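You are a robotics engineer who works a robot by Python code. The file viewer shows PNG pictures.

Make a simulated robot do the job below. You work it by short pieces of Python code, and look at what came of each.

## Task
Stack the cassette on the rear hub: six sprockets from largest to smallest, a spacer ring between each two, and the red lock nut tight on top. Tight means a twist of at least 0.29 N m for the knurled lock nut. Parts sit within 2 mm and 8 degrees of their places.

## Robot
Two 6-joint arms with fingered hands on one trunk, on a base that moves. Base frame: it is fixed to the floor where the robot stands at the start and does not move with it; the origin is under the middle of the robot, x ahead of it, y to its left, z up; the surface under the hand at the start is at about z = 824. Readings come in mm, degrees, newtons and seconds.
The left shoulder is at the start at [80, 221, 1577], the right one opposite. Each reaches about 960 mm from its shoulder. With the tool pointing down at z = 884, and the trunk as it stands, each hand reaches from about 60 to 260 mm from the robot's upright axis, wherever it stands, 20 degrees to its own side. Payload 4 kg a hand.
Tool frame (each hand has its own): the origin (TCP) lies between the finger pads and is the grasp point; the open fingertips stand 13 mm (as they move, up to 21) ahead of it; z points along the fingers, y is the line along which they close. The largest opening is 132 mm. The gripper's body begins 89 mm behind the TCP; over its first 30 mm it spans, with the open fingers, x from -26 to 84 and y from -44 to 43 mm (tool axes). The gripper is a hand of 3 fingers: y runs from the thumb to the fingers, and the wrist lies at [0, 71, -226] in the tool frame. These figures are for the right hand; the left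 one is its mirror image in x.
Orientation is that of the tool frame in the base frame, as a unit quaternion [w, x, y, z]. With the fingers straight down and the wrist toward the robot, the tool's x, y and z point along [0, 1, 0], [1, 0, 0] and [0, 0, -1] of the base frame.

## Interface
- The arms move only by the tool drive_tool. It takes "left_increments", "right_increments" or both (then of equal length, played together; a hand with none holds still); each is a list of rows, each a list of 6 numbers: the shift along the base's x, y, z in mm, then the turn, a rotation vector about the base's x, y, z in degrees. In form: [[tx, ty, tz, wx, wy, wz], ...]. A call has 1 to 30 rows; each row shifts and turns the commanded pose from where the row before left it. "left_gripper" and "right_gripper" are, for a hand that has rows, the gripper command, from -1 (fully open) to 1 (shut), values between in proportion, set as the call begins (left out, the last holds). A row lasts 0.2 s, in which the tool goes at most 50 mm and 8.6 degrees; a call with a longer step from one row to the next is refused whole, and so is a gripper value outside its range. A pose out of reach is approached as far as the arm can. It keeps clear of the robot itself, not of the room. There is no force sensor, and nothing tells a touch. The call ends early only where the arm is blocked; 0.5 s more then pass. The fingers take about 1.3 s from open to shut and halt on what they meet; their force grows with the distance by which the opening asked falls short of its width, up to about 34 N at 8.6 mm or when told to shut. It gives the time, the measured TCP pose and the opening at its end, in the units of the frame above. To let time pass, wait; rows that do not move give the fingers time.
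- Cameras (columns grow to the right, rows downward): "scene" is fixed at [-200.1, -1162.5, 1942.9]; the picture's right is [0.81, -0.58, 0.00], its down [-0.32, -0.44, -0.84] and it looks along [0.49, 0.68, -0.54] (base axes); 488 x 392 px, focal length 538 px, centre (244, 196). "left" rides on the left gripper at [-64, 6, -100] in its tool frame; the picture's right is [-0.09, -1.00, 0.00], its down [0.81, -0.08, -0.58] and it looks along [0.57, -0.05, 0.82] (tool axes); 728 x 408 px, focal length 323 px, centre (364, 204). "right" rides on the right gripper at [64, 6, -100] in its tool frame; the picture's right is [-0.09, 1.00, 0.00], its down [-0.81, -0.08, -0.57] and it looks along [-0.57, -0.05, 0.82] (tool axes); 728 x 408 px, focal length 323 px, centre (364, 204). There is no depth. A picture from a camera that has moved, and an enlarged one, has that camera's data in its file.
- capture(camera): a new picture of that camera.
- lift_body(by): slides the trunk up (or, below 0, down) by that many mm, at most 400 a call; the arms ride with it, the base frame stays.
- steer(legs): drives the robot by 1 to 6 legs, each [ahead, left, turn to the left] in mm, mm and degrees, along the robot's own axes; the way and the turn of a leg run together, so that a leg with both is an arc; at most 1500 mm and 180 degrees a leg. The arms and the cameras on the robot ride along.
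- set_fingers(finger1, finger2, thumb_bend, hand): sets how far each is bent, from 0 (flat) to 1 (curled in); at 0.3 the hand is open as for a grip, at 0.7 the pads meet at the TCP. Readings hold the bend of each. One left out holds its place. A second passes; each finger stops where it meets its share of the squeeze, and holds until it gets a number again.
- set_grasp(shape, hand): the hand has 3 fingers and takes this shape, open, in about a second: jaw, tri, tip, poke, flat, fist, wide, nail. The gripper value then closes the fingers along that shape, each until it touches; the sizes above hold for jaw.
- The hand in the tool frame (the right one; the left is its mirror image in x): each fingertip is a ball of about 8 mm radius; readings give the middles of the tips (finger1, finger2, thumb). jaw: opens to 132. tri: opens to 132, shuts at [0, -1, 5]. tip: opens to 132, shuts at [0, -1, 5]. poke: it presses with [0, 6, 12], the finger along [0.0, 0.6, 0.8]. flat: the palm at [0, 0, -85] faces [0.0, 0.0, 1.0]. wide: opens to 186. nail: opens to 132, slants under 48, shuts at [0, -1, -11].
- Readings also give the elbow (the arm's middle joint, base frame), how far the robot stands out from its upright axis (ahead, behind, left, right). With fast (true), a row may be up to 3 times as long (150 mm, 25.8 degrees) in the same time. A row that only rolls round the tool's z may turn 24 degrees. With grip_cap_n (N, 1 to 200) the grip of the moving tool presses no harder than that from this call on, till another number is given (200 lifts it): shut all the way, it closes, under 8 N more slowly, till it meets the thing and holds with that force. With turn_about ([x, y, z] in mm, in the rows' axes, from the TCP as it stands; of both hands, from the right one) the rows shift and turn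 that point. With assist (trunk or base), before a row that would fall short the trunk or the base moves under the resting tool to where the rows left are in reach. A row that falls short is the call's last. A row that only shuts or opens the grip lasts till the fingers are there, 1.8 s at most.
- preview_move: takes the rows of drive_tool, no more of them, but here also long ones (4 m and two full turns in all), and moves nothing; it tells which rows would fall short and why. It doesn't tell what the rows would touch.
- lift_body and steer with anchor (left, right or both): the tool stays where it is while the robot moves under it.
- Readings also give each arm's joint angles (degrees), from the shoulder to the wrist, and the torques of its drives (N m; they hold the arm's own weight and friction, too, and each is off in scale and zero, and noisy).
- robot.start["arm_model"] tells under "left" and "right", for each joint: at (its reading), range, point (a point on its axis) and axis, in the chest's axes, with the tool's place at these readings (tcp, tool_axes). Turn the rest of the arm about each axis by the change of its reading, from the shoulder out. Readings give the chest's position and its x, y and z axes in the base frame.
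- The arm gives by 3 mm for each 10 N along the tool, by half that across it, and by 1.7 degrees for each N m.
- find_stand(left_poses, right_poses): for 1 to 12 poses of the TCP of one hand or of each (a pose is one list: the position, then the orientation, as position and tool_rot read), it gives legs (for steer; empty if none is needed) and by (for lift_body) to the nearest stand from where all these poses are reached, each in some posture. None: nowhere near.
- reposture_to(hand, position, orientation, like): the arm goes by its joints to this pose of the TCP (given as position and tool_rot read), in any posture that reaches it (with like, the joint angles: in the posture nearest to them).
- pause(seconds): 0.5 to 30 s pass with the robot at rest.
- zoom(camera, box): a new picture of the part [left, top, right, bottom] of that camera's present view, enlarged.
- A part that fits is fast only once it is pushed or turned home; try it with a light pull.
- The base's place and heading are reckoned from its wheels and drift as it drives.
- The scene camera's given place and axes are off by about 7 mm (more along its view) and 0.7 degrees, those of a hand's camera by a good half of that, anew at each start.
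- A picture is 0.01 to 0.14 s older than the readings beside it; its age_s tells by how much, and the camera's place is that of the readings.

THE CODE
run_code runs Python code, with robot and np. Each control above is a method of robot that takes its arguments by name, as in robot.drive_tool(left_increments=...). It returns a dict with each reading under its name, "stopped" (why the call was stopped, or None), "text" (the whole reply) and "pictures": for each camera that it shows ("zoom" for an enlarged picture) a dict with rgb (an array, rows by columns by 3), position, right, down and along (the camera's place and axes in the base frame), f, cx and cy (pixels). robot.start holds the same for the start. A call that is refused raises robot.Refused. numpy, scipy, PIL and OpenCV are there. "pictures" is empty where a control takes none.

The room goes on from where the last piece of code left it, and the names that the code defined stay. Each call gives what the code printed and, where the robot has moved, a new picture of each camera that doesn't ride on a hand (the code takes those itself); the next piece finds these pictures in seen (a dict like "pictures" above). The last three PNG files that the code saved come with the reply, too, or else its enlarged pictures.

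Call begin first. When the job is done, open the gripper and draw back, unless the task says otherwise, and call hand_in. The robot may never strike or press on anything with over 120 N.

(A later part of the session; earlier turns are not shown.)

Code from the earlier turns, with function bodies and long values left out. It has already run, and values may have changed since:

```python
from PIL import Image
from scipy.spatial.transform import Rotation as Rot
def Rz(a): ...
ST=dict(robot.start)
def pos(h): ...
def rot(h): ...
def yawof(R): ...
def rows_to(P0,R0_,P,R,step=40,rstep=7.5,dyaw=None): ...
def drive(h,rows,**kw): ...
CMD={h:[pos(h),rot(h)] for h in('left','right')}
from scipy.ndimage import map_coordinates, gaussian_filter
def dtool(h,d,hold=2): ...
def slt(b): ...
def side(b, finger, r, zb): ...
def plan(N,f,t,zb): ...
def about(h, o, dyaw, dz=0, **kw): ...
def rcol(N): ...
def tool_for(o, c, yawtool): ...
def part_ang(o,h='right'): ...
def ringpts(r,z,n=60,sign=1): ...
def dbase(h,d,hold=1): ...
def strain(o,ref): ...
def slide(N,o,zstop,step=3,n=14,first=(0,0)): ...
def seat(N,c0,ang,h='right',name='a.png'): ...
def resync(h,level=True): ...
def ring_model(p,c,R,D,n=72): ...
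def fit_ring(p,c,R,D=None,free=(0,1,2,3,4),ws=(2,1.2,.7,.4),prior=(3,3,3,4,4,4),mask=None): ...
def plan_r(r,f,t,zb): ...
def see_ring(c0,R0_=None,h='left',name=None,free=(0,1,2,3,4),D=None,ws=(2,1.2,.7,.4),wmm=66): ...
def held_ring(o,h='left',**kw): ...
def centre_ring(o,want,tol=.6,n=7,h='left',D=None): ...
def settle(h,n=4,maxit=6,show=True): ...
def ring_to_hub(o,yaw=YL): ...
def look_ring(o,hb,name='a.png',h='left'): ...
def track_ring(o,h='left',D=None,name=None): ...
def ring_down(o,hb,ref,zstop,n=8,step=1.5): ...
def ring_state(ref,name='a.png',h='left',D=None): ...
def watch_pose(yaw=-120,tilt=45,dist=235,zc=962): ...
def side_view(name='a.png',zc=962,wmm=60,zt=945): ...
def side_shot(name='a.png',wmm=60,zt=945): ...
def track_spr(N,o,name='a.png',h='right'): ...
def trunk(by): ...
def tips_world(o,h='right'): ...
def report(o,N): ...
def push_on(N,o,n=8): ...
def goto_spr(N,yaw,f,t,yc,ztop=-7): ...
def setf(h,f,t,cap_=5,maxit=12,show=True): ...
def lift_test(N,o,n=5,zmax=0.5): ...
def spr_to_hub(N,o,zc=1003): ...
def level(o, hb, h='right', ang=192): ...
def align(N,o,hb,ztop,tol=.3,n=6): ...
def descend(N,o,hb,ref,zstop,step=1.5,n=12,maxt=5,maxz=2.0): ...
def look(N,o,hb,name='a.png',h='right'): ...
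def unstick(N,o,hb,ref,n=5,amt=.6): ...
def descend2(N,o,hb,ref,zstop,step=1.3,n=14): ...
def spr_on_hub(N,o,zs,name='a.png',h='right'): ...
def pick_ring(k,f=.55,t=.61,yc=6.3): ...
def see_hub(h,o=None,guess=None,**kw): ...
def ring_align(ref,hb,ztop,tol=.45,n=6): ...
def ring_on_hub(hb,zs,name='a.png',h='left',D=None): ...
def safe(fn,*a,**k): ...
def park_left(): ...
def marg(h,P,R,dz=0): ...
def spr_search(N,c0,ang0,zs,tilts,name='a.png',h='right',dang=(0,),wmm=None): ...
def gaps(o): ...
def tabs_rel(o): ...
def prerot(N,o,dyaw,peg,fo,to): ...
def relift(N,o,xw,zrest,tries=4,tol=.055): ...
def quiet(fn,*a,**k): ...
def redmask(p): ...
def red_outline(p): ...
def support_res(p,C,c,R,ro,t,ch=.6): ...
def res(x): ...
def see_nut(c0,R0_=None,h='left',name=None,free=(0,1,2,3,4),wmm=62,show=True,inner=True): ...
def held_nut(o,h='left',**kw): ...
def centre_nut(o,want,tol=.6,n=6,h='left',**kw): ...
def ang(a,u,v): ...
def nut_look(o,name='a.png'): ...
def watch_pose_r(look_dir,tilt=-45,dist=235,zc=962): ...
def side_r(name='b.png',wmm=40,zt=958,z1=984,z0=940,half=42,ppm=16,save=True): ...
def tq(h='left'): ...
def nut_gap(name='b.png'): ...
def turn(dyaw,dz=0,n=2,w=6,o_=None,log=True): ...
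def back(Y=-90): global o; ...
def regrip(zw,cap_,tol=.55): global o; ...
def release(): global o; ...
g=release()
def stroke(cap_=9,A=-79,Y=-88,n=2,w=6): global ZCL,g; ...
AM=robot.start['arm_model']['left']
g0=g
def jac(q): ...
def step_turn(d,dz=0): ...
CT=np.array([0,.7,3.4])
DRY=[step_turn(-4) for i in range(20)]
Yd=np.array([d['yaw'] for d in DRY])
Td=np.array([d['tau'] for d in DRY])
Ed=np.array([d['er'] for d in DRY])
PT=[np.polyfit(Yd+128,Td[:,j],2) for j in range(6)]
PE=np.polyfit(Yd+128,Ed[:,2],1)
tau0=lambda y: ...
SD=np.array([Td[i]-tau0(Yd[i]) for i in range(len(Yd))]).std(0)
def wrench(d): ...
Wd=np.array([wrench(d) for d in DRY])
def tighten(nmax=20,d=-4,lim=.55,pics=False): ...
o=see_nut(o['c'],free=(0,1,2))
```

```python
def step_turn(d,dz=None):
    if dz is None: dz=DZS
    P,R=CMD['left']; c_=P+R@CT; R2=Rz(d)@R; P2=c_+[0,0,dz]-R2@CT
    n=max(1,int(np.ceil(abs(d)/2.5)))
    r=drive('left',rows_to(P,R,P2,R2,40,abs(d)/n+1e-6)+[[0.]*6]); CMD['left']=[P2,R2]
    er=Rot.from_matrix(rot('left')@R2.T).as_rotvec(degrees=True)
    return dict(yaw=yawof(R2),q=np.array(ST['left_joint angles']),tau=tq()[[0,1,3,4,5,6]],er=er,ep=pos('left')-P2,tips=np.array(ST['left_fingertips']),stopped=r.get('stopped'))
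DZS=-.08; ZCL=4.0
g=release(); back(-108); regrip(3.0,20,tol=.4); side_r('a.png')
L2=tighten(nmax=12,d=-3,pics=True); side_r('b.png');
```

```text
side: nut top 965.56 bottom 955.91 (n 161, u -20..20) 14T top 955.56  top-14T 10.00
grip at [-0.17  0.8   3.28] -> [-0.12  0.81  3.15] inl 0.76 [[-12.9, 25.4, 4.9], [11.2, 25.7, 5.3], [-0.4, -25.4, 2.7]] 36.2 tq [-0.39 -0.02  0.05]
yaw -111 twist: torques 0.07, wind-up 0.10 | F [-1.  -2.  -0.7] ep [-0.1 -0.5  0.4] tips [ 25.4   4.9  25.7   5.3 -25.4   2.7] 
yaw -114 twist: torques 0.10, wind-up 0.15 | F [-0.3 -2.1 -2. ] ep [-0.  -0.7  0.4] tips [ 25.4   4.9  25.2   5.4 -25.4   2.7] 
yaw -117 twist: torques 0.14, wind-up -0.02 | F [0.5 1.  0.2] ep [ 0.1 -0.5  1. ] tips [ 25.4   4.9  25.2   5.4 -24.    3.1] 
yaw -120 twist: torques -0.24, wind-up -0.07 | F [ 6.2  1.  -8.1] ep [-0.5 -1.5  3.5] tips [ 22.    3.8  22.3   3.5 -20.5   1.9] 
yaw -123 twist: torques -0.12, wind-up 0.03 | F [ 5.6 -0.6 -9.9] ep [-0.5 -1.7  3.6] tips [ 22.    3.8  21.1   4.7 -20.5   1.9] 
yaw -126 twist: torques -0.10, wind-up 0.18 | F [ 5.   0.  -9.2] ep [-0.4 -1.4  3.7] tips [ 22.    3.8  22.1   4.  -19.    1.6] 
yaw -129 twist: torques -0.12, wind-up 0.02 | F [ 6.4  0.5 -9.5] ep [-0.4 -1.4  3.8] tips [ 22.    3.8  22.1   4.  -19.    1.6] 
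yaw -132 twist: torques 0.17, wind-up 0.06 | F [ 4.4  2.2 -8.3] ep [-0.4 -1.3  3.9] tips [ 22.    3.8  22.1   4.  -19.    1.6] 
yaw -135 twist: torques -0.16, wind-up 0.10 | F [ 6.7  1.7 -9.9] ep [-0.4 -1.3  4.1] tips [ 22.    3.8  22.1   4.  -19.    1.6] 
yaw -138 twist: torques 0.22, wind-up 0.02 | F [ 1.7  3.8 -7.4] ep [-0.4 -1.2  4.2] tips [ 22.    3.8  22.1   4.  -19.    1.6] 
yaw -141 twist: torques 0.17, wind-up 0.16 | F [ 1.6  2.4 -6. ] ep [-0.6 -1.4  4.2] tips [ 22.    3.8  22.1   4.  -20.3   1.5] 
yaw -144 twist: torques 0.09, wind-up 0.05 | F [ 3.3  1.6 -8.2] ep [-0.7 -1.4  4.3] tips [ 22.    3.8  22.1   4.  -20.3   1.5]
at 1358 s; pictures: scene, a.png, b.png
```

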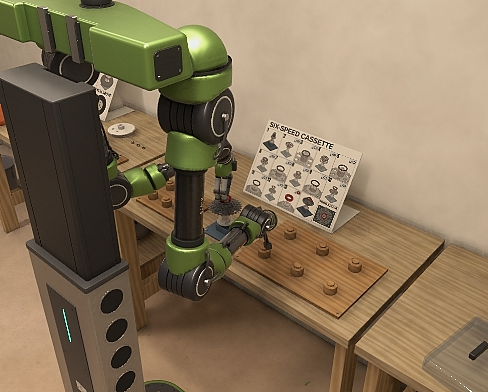

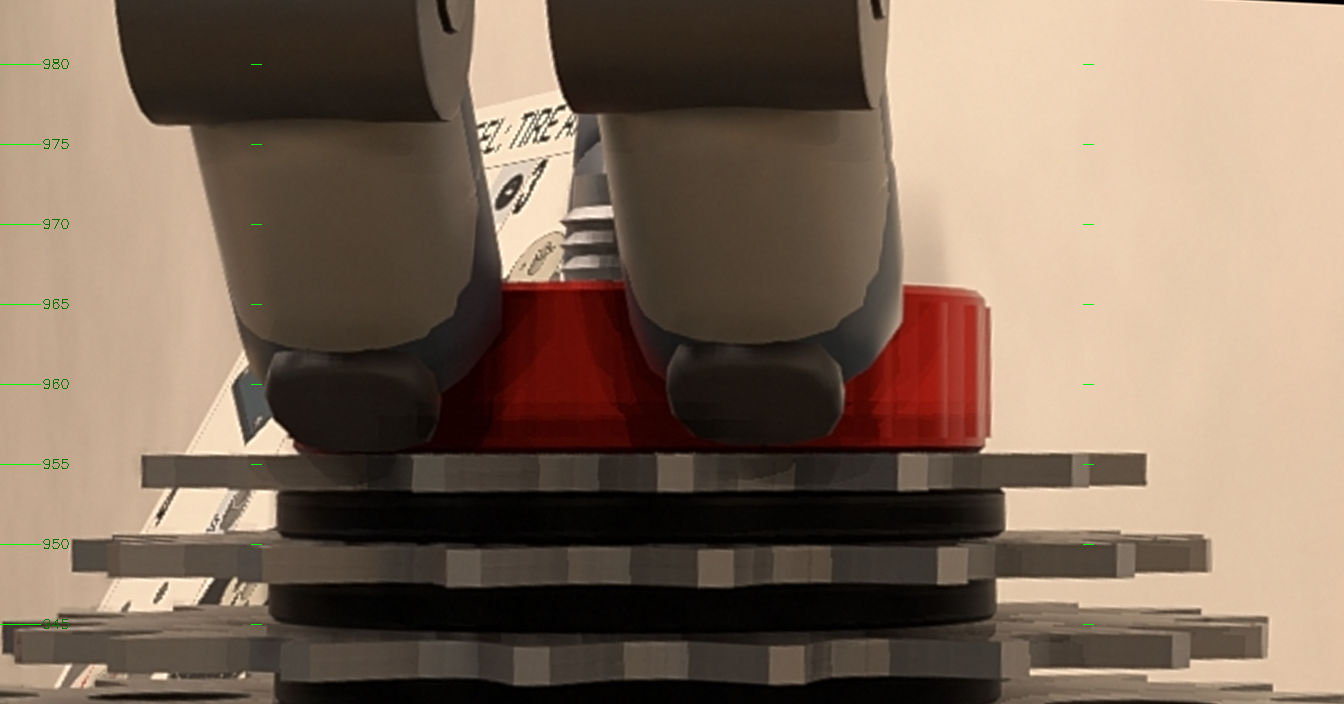

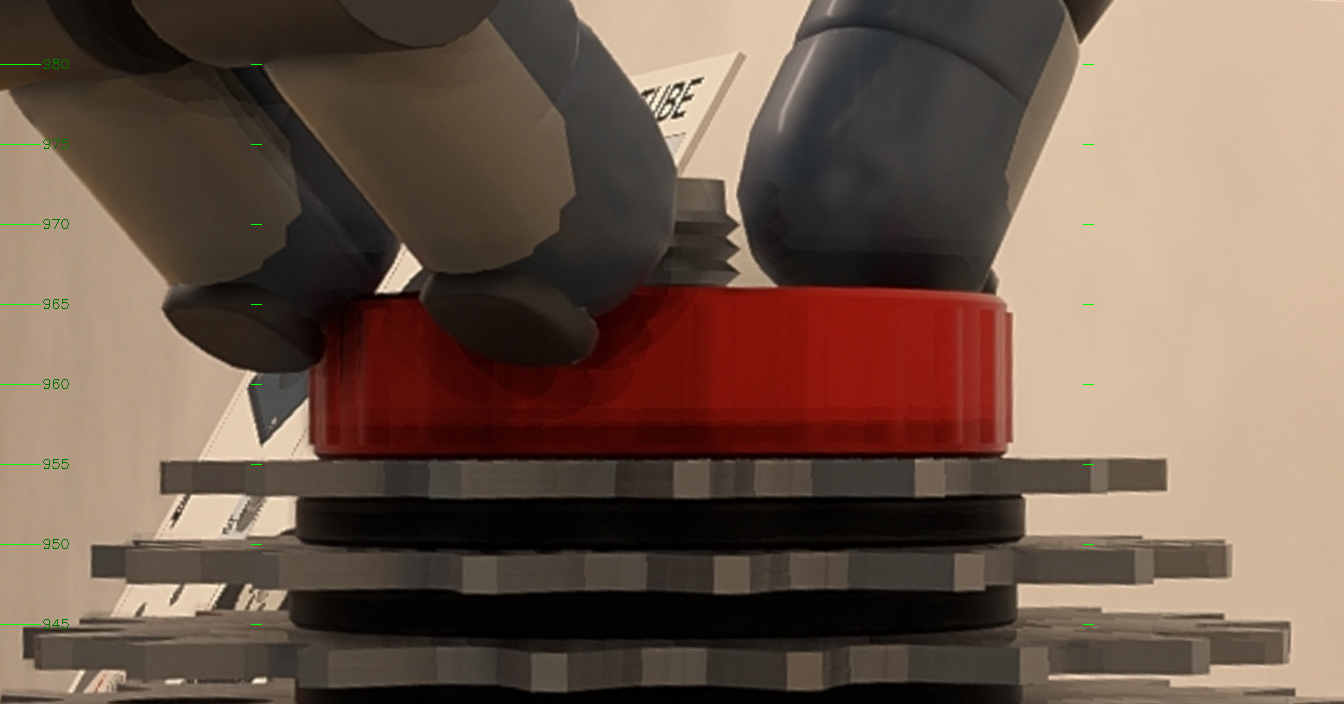

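```python
dbase('left',[0,0,3.5],hold=1); g=release()
def strip(img,z0=958.8,z1=961.5):
    return img[int((984-z1)*16):int((984-z0)*16)].astype(float).mean(0)
rows_=[]
for s_ in L2:
    st=strip(s_['img'])[:,0]; hp=st-gaussian_filter(st,14); rows_.append(np.tile(np.clip(128+hp*16,0,255)[None,:],(40,1)))
Image.fromarray(np.vstack(rows_).astype('u1')[:,250:1050]).resize((1400,600)).save('a.png')
```

```text
side: nut top 965.41 bottom 955.73 (n 118, u -9..20) 14T top 955.38  top-14T 10.04
at 1360 s; pictures: scene, b.png, a.png
```

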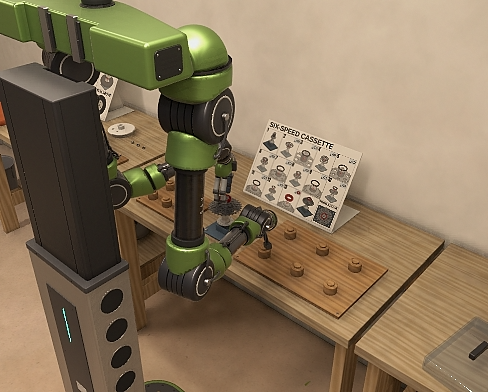

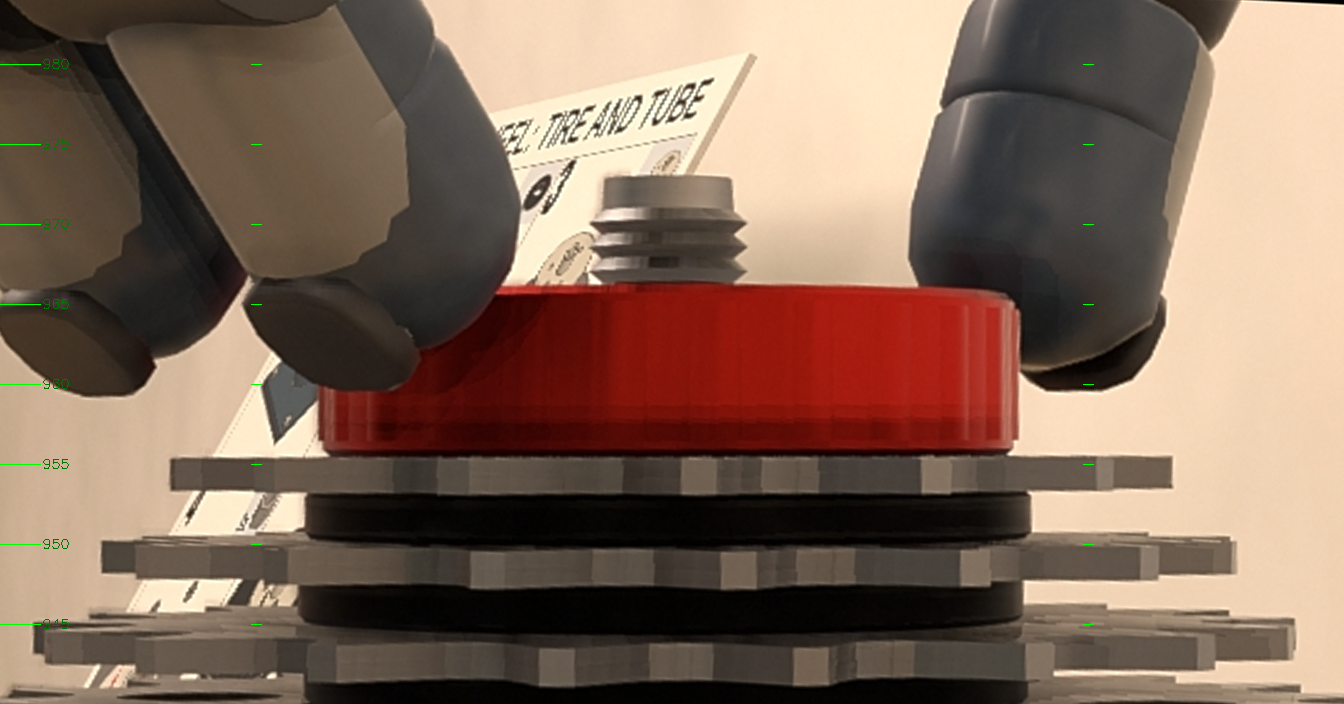

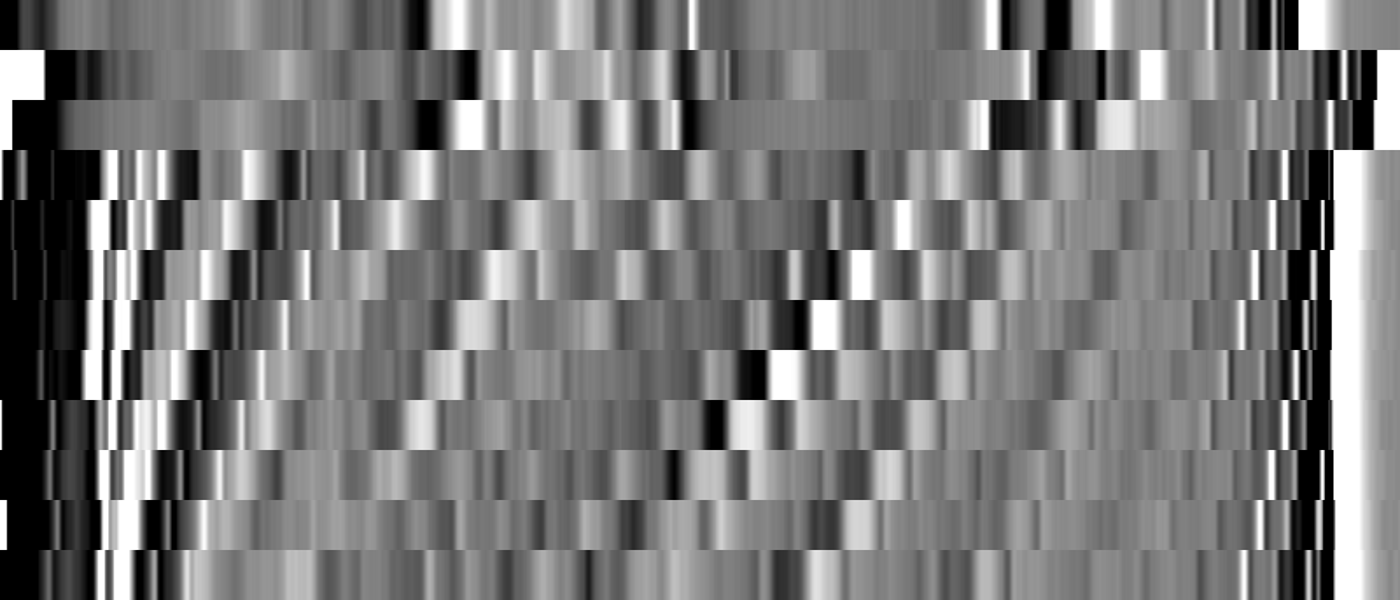

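```python
def step_turn(d,dz=None,rs=4.):
    if dz is None: dz=DZS
    P,R=CMD['left']; c_=P+R@CT; R2=Rz(d)@R; P2=c_+[0,0,dz]-R2@CT
    n=max(1,int(np.ceil(abs(d)/rs)))
    r=drive('left',rows_to(P,R,P2,R2,40,abs(d)/n+1e-6)+[[0.]*6]); CMD['left']=[P2,R2]
    er=Rot.from_matrix(rot('left')@R2.T).as_rotvec(degrees=True)
    return dict(yaw=yawof(R2),q=np.array(ST['left_joint angles']),tau=tq()[[0,1,3,4,5,6]],er=er,ep=pos('left')-P2,tips=np.array(ST['left_fingertips']),stopped=r.get('stopped'))
def show_strips(L,name='a.png'):
    rows_=[]
    for s_ in L:
        img=s_['img']; st=strip(img)[:,0]
        f=img[int((984-962.5)*16):int((984-958)*16)].astype(float).mean(0); red=np.flatnonzero((f[:,0]>1.8*f[:,1]+5)&(f[:,0]>30)); x1=red[-1] if len(red) else 990
        hp=st-gaussian_filter(st,10); seg=hp[x1-360:x1+10]
        rows_.append(np.tile(np.clip(128+seg*14,0,255)[None,:],(12,1)))
    im=np.vstack(rows_).astype('u1'); Image.fromarray(im).resize((im.shape[1]*3,im.shape[0]*3),0).save(name)
DZS=-.15
back(-110); regrip(2.9,14,tol=.4)
L3=tighten(nmax=8,d=-7,lim=.35,pics=True); side_r('b.png'); show_strips(L3)
```

```text
grip at [-0.33  0.86  2.64] -> [-0.25  1.17  2.72] inl 0.74 [[-11.4, 26.6, 4.4], [12.1, 26.1, 4.6], [-0.1, -25.8, 3.1]] 36.7 tq [-0.28  0.12  0.21]
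yaw -117 twist: torques 0.15, wind-up -0.02 | F [-1.4  0.2  0.2] ep [-1.2  1.3  2. ] tips [ 26.6   4.4  26.1   4.6 -25.8   3.1] 
yaw -124 twist: torques 0.06, wind-up 0.13 | F [-2.9 -1.3 -2. ] ep [-1.1  1.3  1.8] tips [ 26.6   4.4  26.1   4.6 -25.8   3.1] 
yaw -131 twist: torques 0.03, wind-up 0.05 | F [-1.2 -1.   0.9] ep [-1.   1.3  2.3] tips [ 26.6   4.4  26.1   4.6 -25.8   3.1] 
yaw -138 twist: torques 0.02, wind-up -0.04 | F [-0.1 -0.7 -2.5] ep [-0.9  1.2  2.3] tips [ 26.6   4.4  26.1   4.6 -25.8   3.1] 
yaw -145 twist: torques 0.13, wind-up 0.04 | F [-2.6  2.  -2.1] ep [-1.   1.4  2.3] tips [ 25.    5.2  26.1   4.6 -25.8   3.1] 
yaw -152 twist: torques 0.23, wind-up 0.09 | F [-3.8  2.2 -1.5] ep [0.9 1.5 2.2] tips [ 25.    5.2  26.1   4.6 -25.8   3.1] 
yaw -159 twist: torques 0.23, wind-up 0.30 | F [-4.3  1.7 -4.1] ep [ 0.4 -0.1  2.3] tips [ 25.    5.2  24.9   5.2 -27.    4. ] 
yaw -166 twist: torques 0.35, wind-up 0.07 | F [-4.7  3.7 -3.1] ep [0.5 0.  2.5] tips [ 25.    5.2  24.9   5.2 -27.    4. ]
at 1373 s; pictures: scene, b.png, a.png
```

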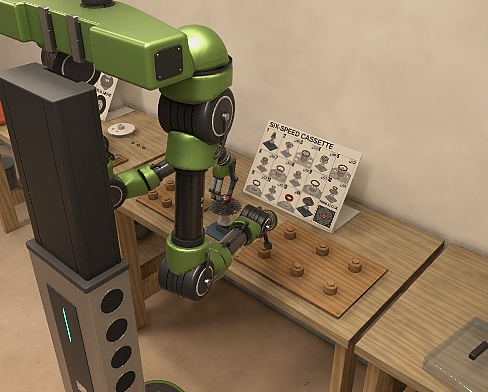

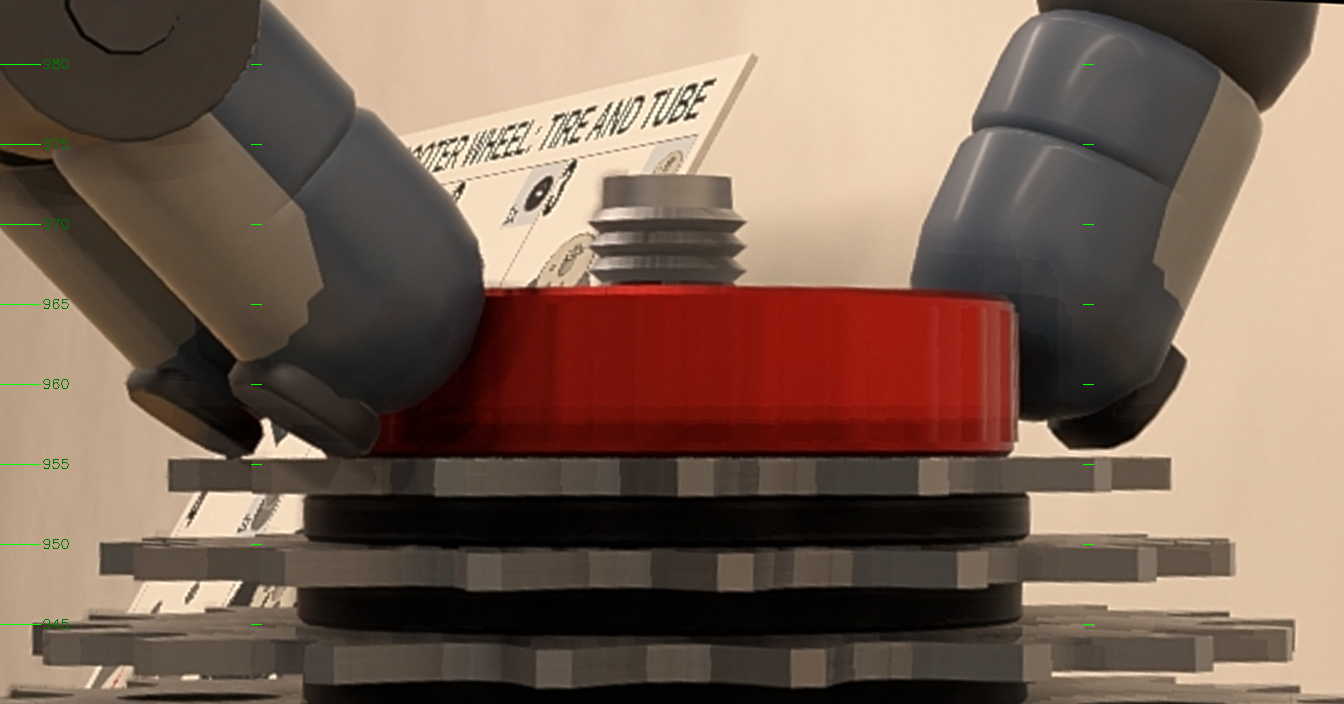

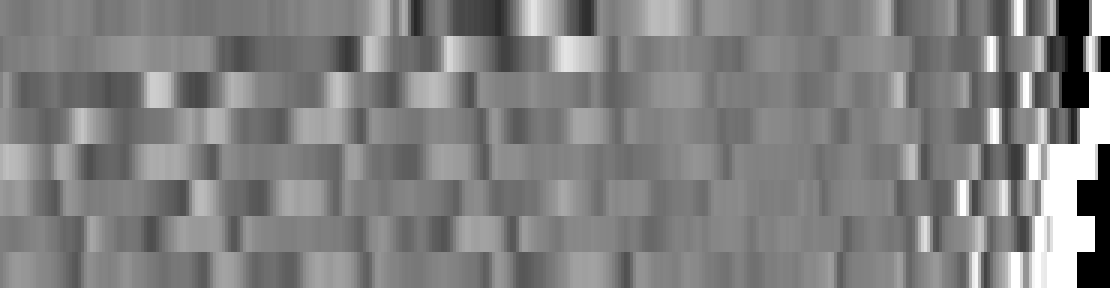

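```python
g=release(); DZS=-.06
back(-122); regrip(3.0,15,tol=.4)
L4=tighten(nmax=11,d=-4,lim=.5,pics=True); side_r('b.png'); show_strips(L4)
```

```text
side: nut top 965.29 bottom 955.67 (n 157, u -19..20) 14T top 955.31  top-14T 9.98
grip at [-0.04  1.14  3.26] -> [-0.1   1.1   2.54] inl 0.81 [[-12.2, 26.5, 4.8], [12.0, 26.0, 4.9], [-0.3, -26.2, 3.2]] 36.3 tq [-0.18 -0.07  0.11]
yaw -126 twist: torques 0.19, wind-up 0.09 | F [-2.1  0.1  1.2] ep [ 1.5 -0.2  0.2] tips [ 26.5   4.8  26.    4.9 -26.2   3.2] 
yaw -130 twist: torques 0.09, wind-up 0.04 | F [-1.5 -1.5  0.8] ep [ 1.6 -0.2  0.2] tips [ 26.5   4.8  26.    4.9 -26.2   3.2] 
yaw -134 twist: torques 0.16, wind-up -0.00 | F [-2.8 -0.   1. ] ep [ 1.4 -0.   0.3] tips [ 26.5   4.8  26.    4.9 -26.2   3.2] 
yaw -138 twist: torques 0.17, wind-up -0.04 | F [-2.   0.1  0.6] ep [ 1.5 -0.1  0.4] tips [ 25.6   5.2  26.    4.9 -26.2   3.2] 
yaw -142 twist: torques 0.24, wind-up 0.17 | F [-2.2  0.6  1.2] ep [ 1.6 -0.1  0.5] tips [ 25.6   5.2  26.    4.9 -26.2   3.2] 
yaw -146 twist: torques 0.19, wind-up 0.03 | F [-1.5  0.9 -0.1] ep [ 1.6 -0.   0.6] tips [ 25.6   5.2  26.    4.9 -26.2   3.2] 
yaw -150 twist: torques 0.20, wind-up 0.20 | F [-4.6 -0.   1.3] ep [ 1.5 -0.3  0.6] tips [ 25.6   5.2  26.    4.9 -26.2   3.2] 
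yaw -154 twist: torques 0.27, wind-up -0.01 | F [-1.7  1.1  0.2] ep [ 1.7 -0.2  0.7] tips [ 25.6   5.2  26.    4.9 -26.2   3.2] 
yaw -158 twist: torques 0.30, wind-up 0.19 | F [-2.9  1.7  1.4] ep [ 1.7 -0.2  0.7] tips [ 25.6   5.2  26.    4.9 -26.2   3.2] 
yaw -162 twist: torques 0.34, wind-up -0.02 | F [-4.   2.1 -1.3] ep [ 1.1 -1.5 -0.1] tips [ 25.6   5.2  26.    4.9 -26.2   3.2] 
yaw -166 twist: torques 0.24, wind-up 0.17 | F [-5.2  1.2  1.1] ep [ 1.1 -1.5  0.2] tips [ 25.6   5.2  26.    4.9 -26.2   3.2]
at 1388 s; pictures: scene, b.png, a.png
```

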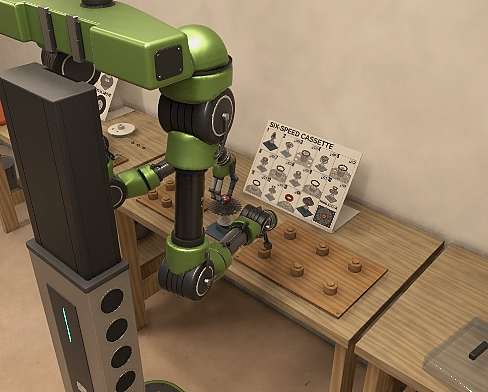

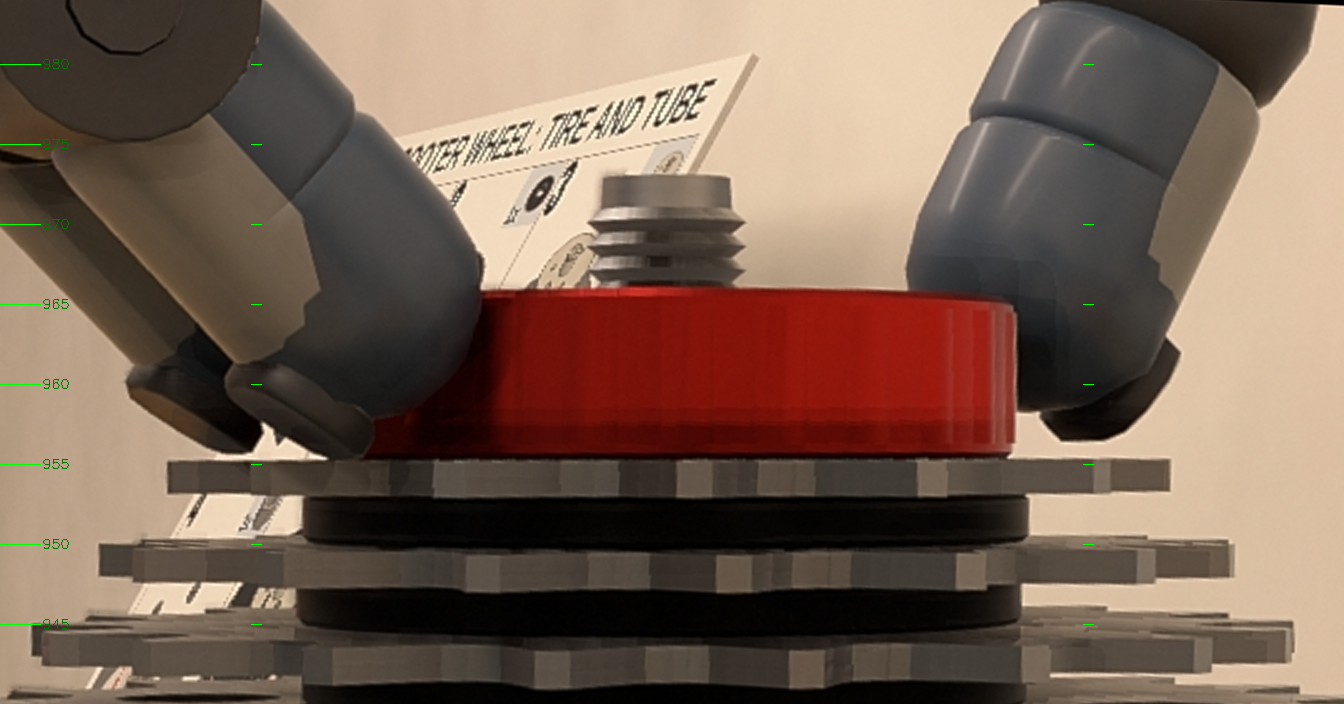

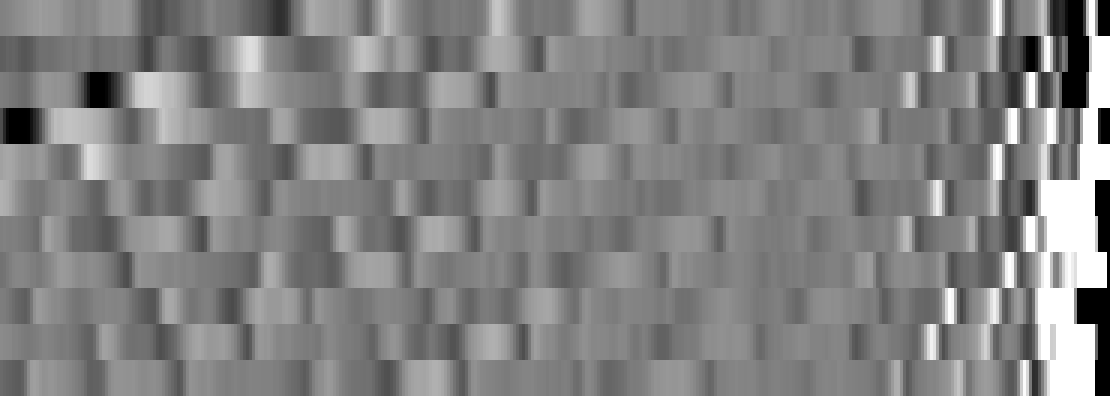

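```python
g=release()
back(-122); regrip(3.0,15,tol=.4)
L5=tighten(nmax=11,d=-4,lim=.5,pics=True); side_r('b.png'); show_strips(L5)
```

```text
side: nut top 965.21 bottom 955.56 (n 157, u -19..20) 14T top 955.19  top-14T 10.02
grip at [-0.18  0.39  3.11] -> [-0.15  0.69  3.04] inl 0.8 [[-12.2, 25.9, 5.4], [11.9, 26.2, 4.8], [0.1, -25.5, 3.0]] 37.8 tq [-0.17  0.06  0.16]
yaw -126 twist: torques 0.04, wind-up 0.03 | F [-1.6 -0.5 -0.5] ep [-0.3 -0.   2. ] tips [ 25.6   4.5  25.2   5.2 -25.5   3. ] 
yaw -130 twist: torques 0.10, wind-up 0.19 | F [-1.8 -0.3 -1. ] ep [-0.3 -0.1  2.1] tips [ 25.6   4.5  25.2   5.2 -25.5   3. ] 
yaw -134 twist: torques 0.13, wind-up 0.30 | F [-1.9  0.2 -4. ] ep [-0.3 -0.2  1.9] tips [ 25.6   4.5  25.2   5.2 -25.5   3. ] 
yaw -138 twist: torques 0.11, wind-up 0.02 | F [ 0.4  0.8 -2.8] ep [-0.2 -0.1  2.1] tips [ 25.6   4.5  25.2   5.2 -25.5   3. ] 
yaw -142 twist: torques 0.05, wind-up 0.17 | F [ 1.6  1.2 -4.5] ep [1.9 0.2 1.4] tips [ 25.6   4.5  25.2   5.2 -24.4   2.9] 
yaw -146 twist: torques 0.24, wind-up -0.03 | F [-0.6  1.8 -4.3] ep [1.9 0.2 1.5] tips [ 25.6   4.5  25.2   5.2 -24.4   2.9] 
yaw -150 twist: torques 0.19, wind-up 0.24 | F [-0.7  2.  -4.3] ep [1.7 0.1 1.5] tips [ 25.6   4.5  25.2   5.2 -26.3   2.3] 
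yaw -154 twist: torques 0.09, wind-up -0.01 | F [ 2.7  1.2 -5.8] ep [ 1.4 -0.2  1.8] tips [ 25.6   4.5  25.2   5.2 -26.3   2.3] 
yaw -158 twist: torques 0.26, wind-up 0.25 | F [ 1.7  2.6 -4.9] ep [ 1.5 -0.   1.8] tips [ 25.6   4.5  25.2   5.2 -26.3   2.3] 
yaw -162 twist: torques 0.40, wind-up -0.07 | F [ 1.7  3.2 -5.7] ep [ 1.6 -0.1  1.8] tips [ 25.6   4.5  25.2   5.2 -26.3   2.3] 
yaw -166 twist: torques 0.33, wind-up 0.07 | F [ 0.3  3.2 -4.5] ep [ 1.5 -0.   2.1] tips [ 25.6   4.5  25.2   5.2 -26.3   2.3]
at 1403 s; pictures: scene, b.png, a.png
```

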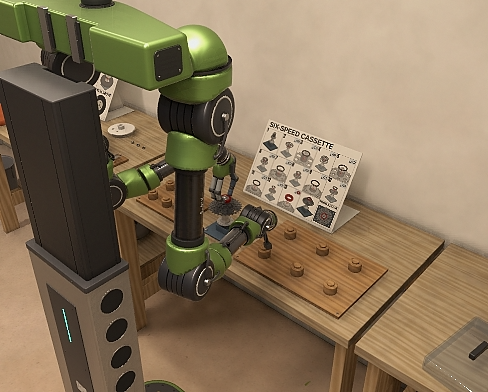

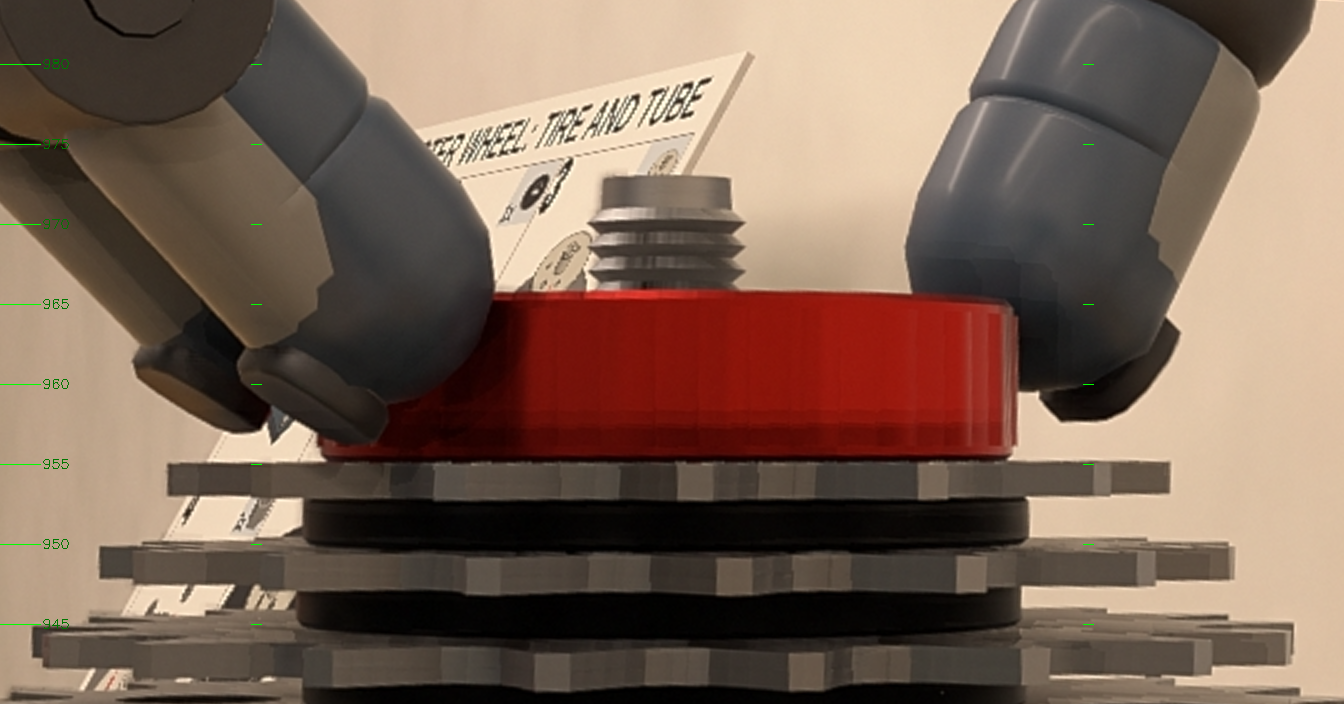

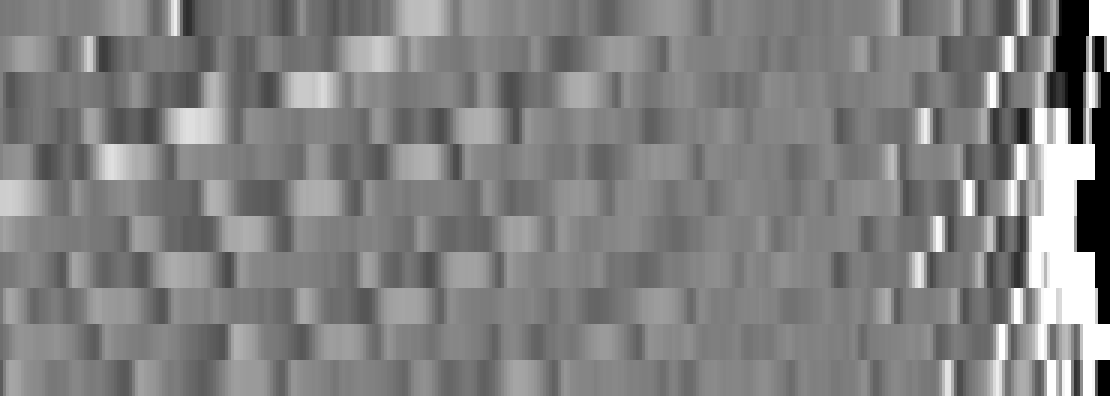

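```python
g=release()
back(-122); regrip(2.9,15,tol=.4)
L6=tighten(nmax=11,d=-4,lim=.5,pics=True); side_r('b.png'); show_strips(L6)
```

```text
side: nut top 965.05 bottom 955.38 (n 157, u -19..20) 14T top 955.06  top-14T 9.99
grip at [-0.21  0.66  3.  ] -> [-0.48  0.91  7.39] inl 0.74 [[-11.9, 22.2, 6.7], [12.3, 23.1, 4.6], [0.5, -19.2, 2.6]] 28.4 tq [0.51 0.24 0.34]
yaw -126 twist: torques 0.02, wind-up 0.09 | F [  2.4  -1.4 -10.6] ep [-0.8 -1.5  4.3] tips [ 22.2   6.7  23.1   4.6 -19.2   2.6] 
yaw -130 twist: torques -0.38, wind-up 0.19 | F [  3.6  -3.6 -10.7] ep [-0.8 -1.4  4.3] tips [ 22.2   6.7  23.1   4.6 -19.2   2.6] 
yaw -134 twist: torques 0.03, wind-up -0.00 | F [  2.2   0.3 -10.4] ep [-0.7 -1.3  4.4] tips [ 22.2   6.7  23.1   4.6 -19.2   2.6] 
yaw -138 twist: torques 0.14, wind-up 0.08 | F [  0.3   0.5 -10.4] ep [-0.8 -1.4  4.5] tips [ 22.2   6.7  23.1   4.6 -19.2   2.6] 
yaw -142 twist: torques 0.13, wind-up 0.23 | F [ 1.2  0.3 -9.8] ep [-0.7 -1.4  4.5] tips [ 22.2   6.7  23.1   4.6 -19.2   2.6] 
yaw -146 twist: torques 0.14, wind-up 0.08 | F [  1.4   0.4 -10.4] ep [-0.6 -1.5  4.6] tips [ 22.2   6.7  23.1   4.6 -19.2   2.6] 
yaw -150 twist: torques 0.01, wind-up 0.05 | F [ 1.1 -0.5 -9.7] ep [-0.6 -1.4  4.6] tips [ 22.2   6.7  23.1   4.6 -19.2   2.6] 
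yaw -154 twist: torques -0.02, wind-up -0.01 | F [ 4.4 -0.4 -9.5] ep [-0.7 -1.5  4.7] tips [ 22.2   6.7  23.1   4.6 -19.2   2.6] 
yaw -158 twist: torques 0.08, wind-up 0.19 | F [ 3.7  0.6 -9.6] ep [0.1 0.4 4.3] tips [ 22.2   6.7  23.1   4.6 -19.2   2.6] 
yaw -162 twist: torques 0.32, wind-up 0.08 | F [-0.8  2.7 -8.4] ep [0.2 0.4 4.3] tips [ 22.2   6.7  23.1   4.6 -19.2   2.6] 
yaw -166 twist: torques 0.32, wind-up 0.26 | F [ 0.1  2.  -9.3] ep [0.2 0.3 4.4] tips [ 22.2   6.7  23.1   4.6 -19.2   2.6]
at 1419 s; pictures: scene, b.png, a.png
```

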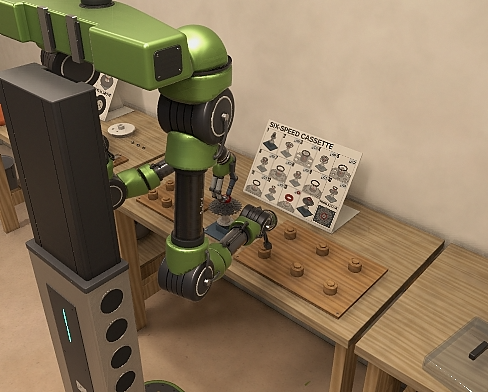

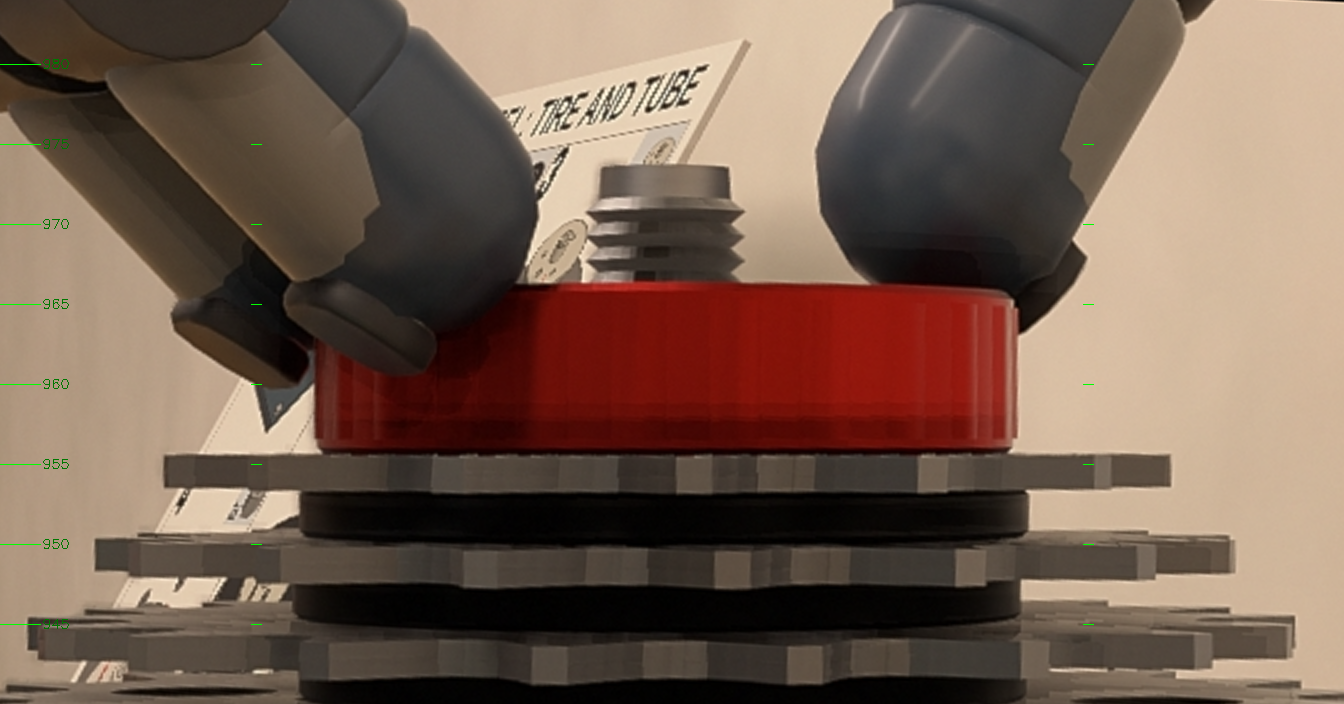

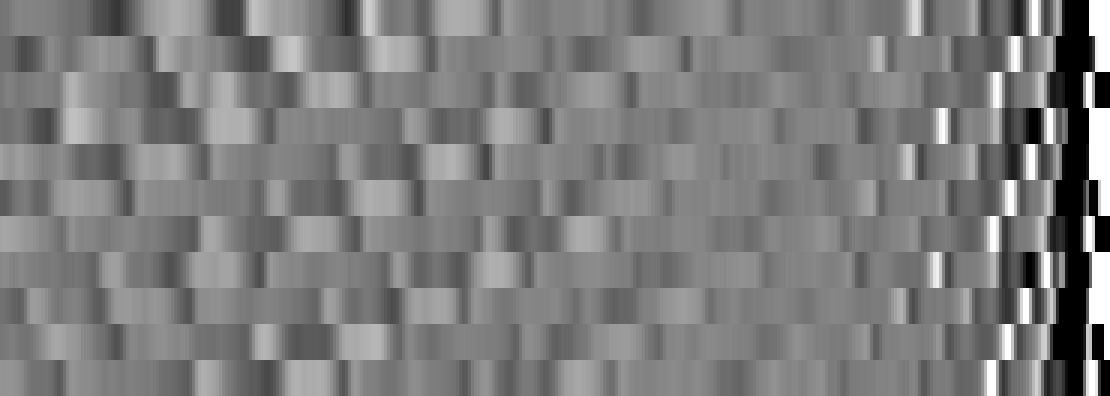

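```python
def unload():
    global g
    ez=(pos('left')-CMD['left'][0])[2]
    if ez>2.5: dbase('left',[0,0,ez-1.5],hold=1)
    g=release()
def axle_nut():
    raw,_=side_r(None); f=raw.astype(float); red=(f[...,0]>2.2*f[...,1]+5)&(f[...,0]>30)
    xs=np.flatnonzero(red[int(23*16)]); xc=xs[-1]-int(21.9*16)
    col=f[:,xc-30:xc+30].mean(1); gr=col.mean(1); y0=120; ya=y0+np.argmin(np.diff(gr[y0:y0+75])); rr=col[:,0]-2*col[:,1]; yn=250+np.argmax(np.diff(rr[250:320]))
    print('axle top to nut top px',yn-ya); return yn-ya
unload(); axle_nut()
back(-92); regrip(2.8,13,tol=.4)
L7=tighten(nmax=15,d=-5,lim=.5,pics=True); side_r('b.png'); show_strips(L7); axle_nut()
```

```text
side: nut top 965.55 bottom 955.85 (n 156, u -19..20) 14T top 955.62  top-14T 9.92
axle top to nut top px 118
grip at [0.15 0.85 2.61] -> [0.27 0.87 2.42] inl 0.77 [[-12.3, 24.7, 4.6], [11.7, 25.1, 4.8], [-0.5, -25.6, 4.5]] 36.3 tq [-0.34  0.08  0.2 ]
yaw -97 twist: torques 0.32, wind-up 0.01 | F [-1.2 -1.4  1.9] ep [-0.6 -0.4 -1.9] tips [ 24.7   4.6  25.1   4.8 -25.6   4.5] 
yaw -102 twist: torques 0.29, wind-up -0.03 | F [-2.4 -1.1  1.5] ep [-0.8 -0.3 -1.7] tips [ 24.7   4.6  25.1   4.8 -25.6   4.5] 
yaw -107 twist: torques 0.11, wind-up 0.13 | F [ 1.1 -2.6  0.4] ep [-0.6 -0.4 -1.8] tips [ 24.7   4.6  25.1   4.8 -25.6   4.5] 
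yaw -112 twist: torques 0.24, wind-up 0.14 | F [-0.7  0.   1.1] ep [-0.5 -0.1 -1.6] tips [ 24.7   4.6  25.1   4.8 -25.6   4.5] 
yaw -117 twist: torques 0.15, wind-up 0.11 | F [1.3 1.  0.6] ep [-0.5 -0.  -1.5] tips [ 24.7   4.6  25.1   4.8 -25.6   4.5] 
yaw -122 twist: torques 0.07, wind-up 0.13 | F [-0.8  1.   0.6] ep [-0.6  0.1 -1.4] tips [ 24.7   4.6  25.1   4.8 -25.6   4.5] 
yaw -127 twist: torques 0.20, wind-up 0.19 | F [-4.2  0.8  1.9] ep [-0.8  0.  -1.2] tips [ 24.7   4.6  25.1   4.8 -25.6   4.5] 
yaw -132 twist: torques 0.15, wind-up 0.21 | F [-1.1  0.  -0.2] ep [-0.3 -0.2  0.7] tips [ 24.7   4.6  25.1   4.8 -25.6   4.5] 
yaw -137 twist: torques 0.07, wind-up 0.25 | F [-2.8  0.2 -0.6] ep [-0.7 -0.4  0.6] tips [ 24.7   4.6  25.6   5.2 -27.1   4.5] 
yaw -142 twist: torques 0.27, wind-up 0.23 | F [-3.3  2.1  0.9] ep [-0.8 -0.5  0.8] tips [ 24.7   4.6  25.6   5.2 -27.1   4.5] 
yaw -147 twist: torques 0.30, wind-up 0.07 | F [-4.4  2.1 -0.7] ep [-0.8 -0.4  0.7] tips [ 24.7   4.6  25.6   5.2 -27.1   4.5] 
yaw -152 twist: torques 0.23, wind-up 0.24 | F [-3.8  0.4  1. ] ep [-0.6 -0.4  1. ] tips [ 24.7   4.6  25.6   5.2 -27.1   4.5] 
yaw -157 twist: torques 0.42, wind-up 0.09 | F [-1.4  1.8 -0.9] ep [-0.5 -0.3  0.8] tips [ 24.7   4.6  25.6   5.2 -27.1   4.5] 
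yaw -162 twist: torques 0.32, wind-up 0.17 | F [-5.3  2.  -0.7] ep [-0.6 -0.1  0.9] tips [ 24.7   4.6  24.6   3.6 -27.1   4.5] 
yaw -167 twist: torques 0.41, wind-up 0.27 | F [-6.8  3.   0.4] ep [-0.8  0.   1.3] tips [ 24.7   4.6  24.6   3.6 -27.1   4.5] 
axle top to nut top px 118
at 1439 s; pictures: scene, b.png, a.png
```

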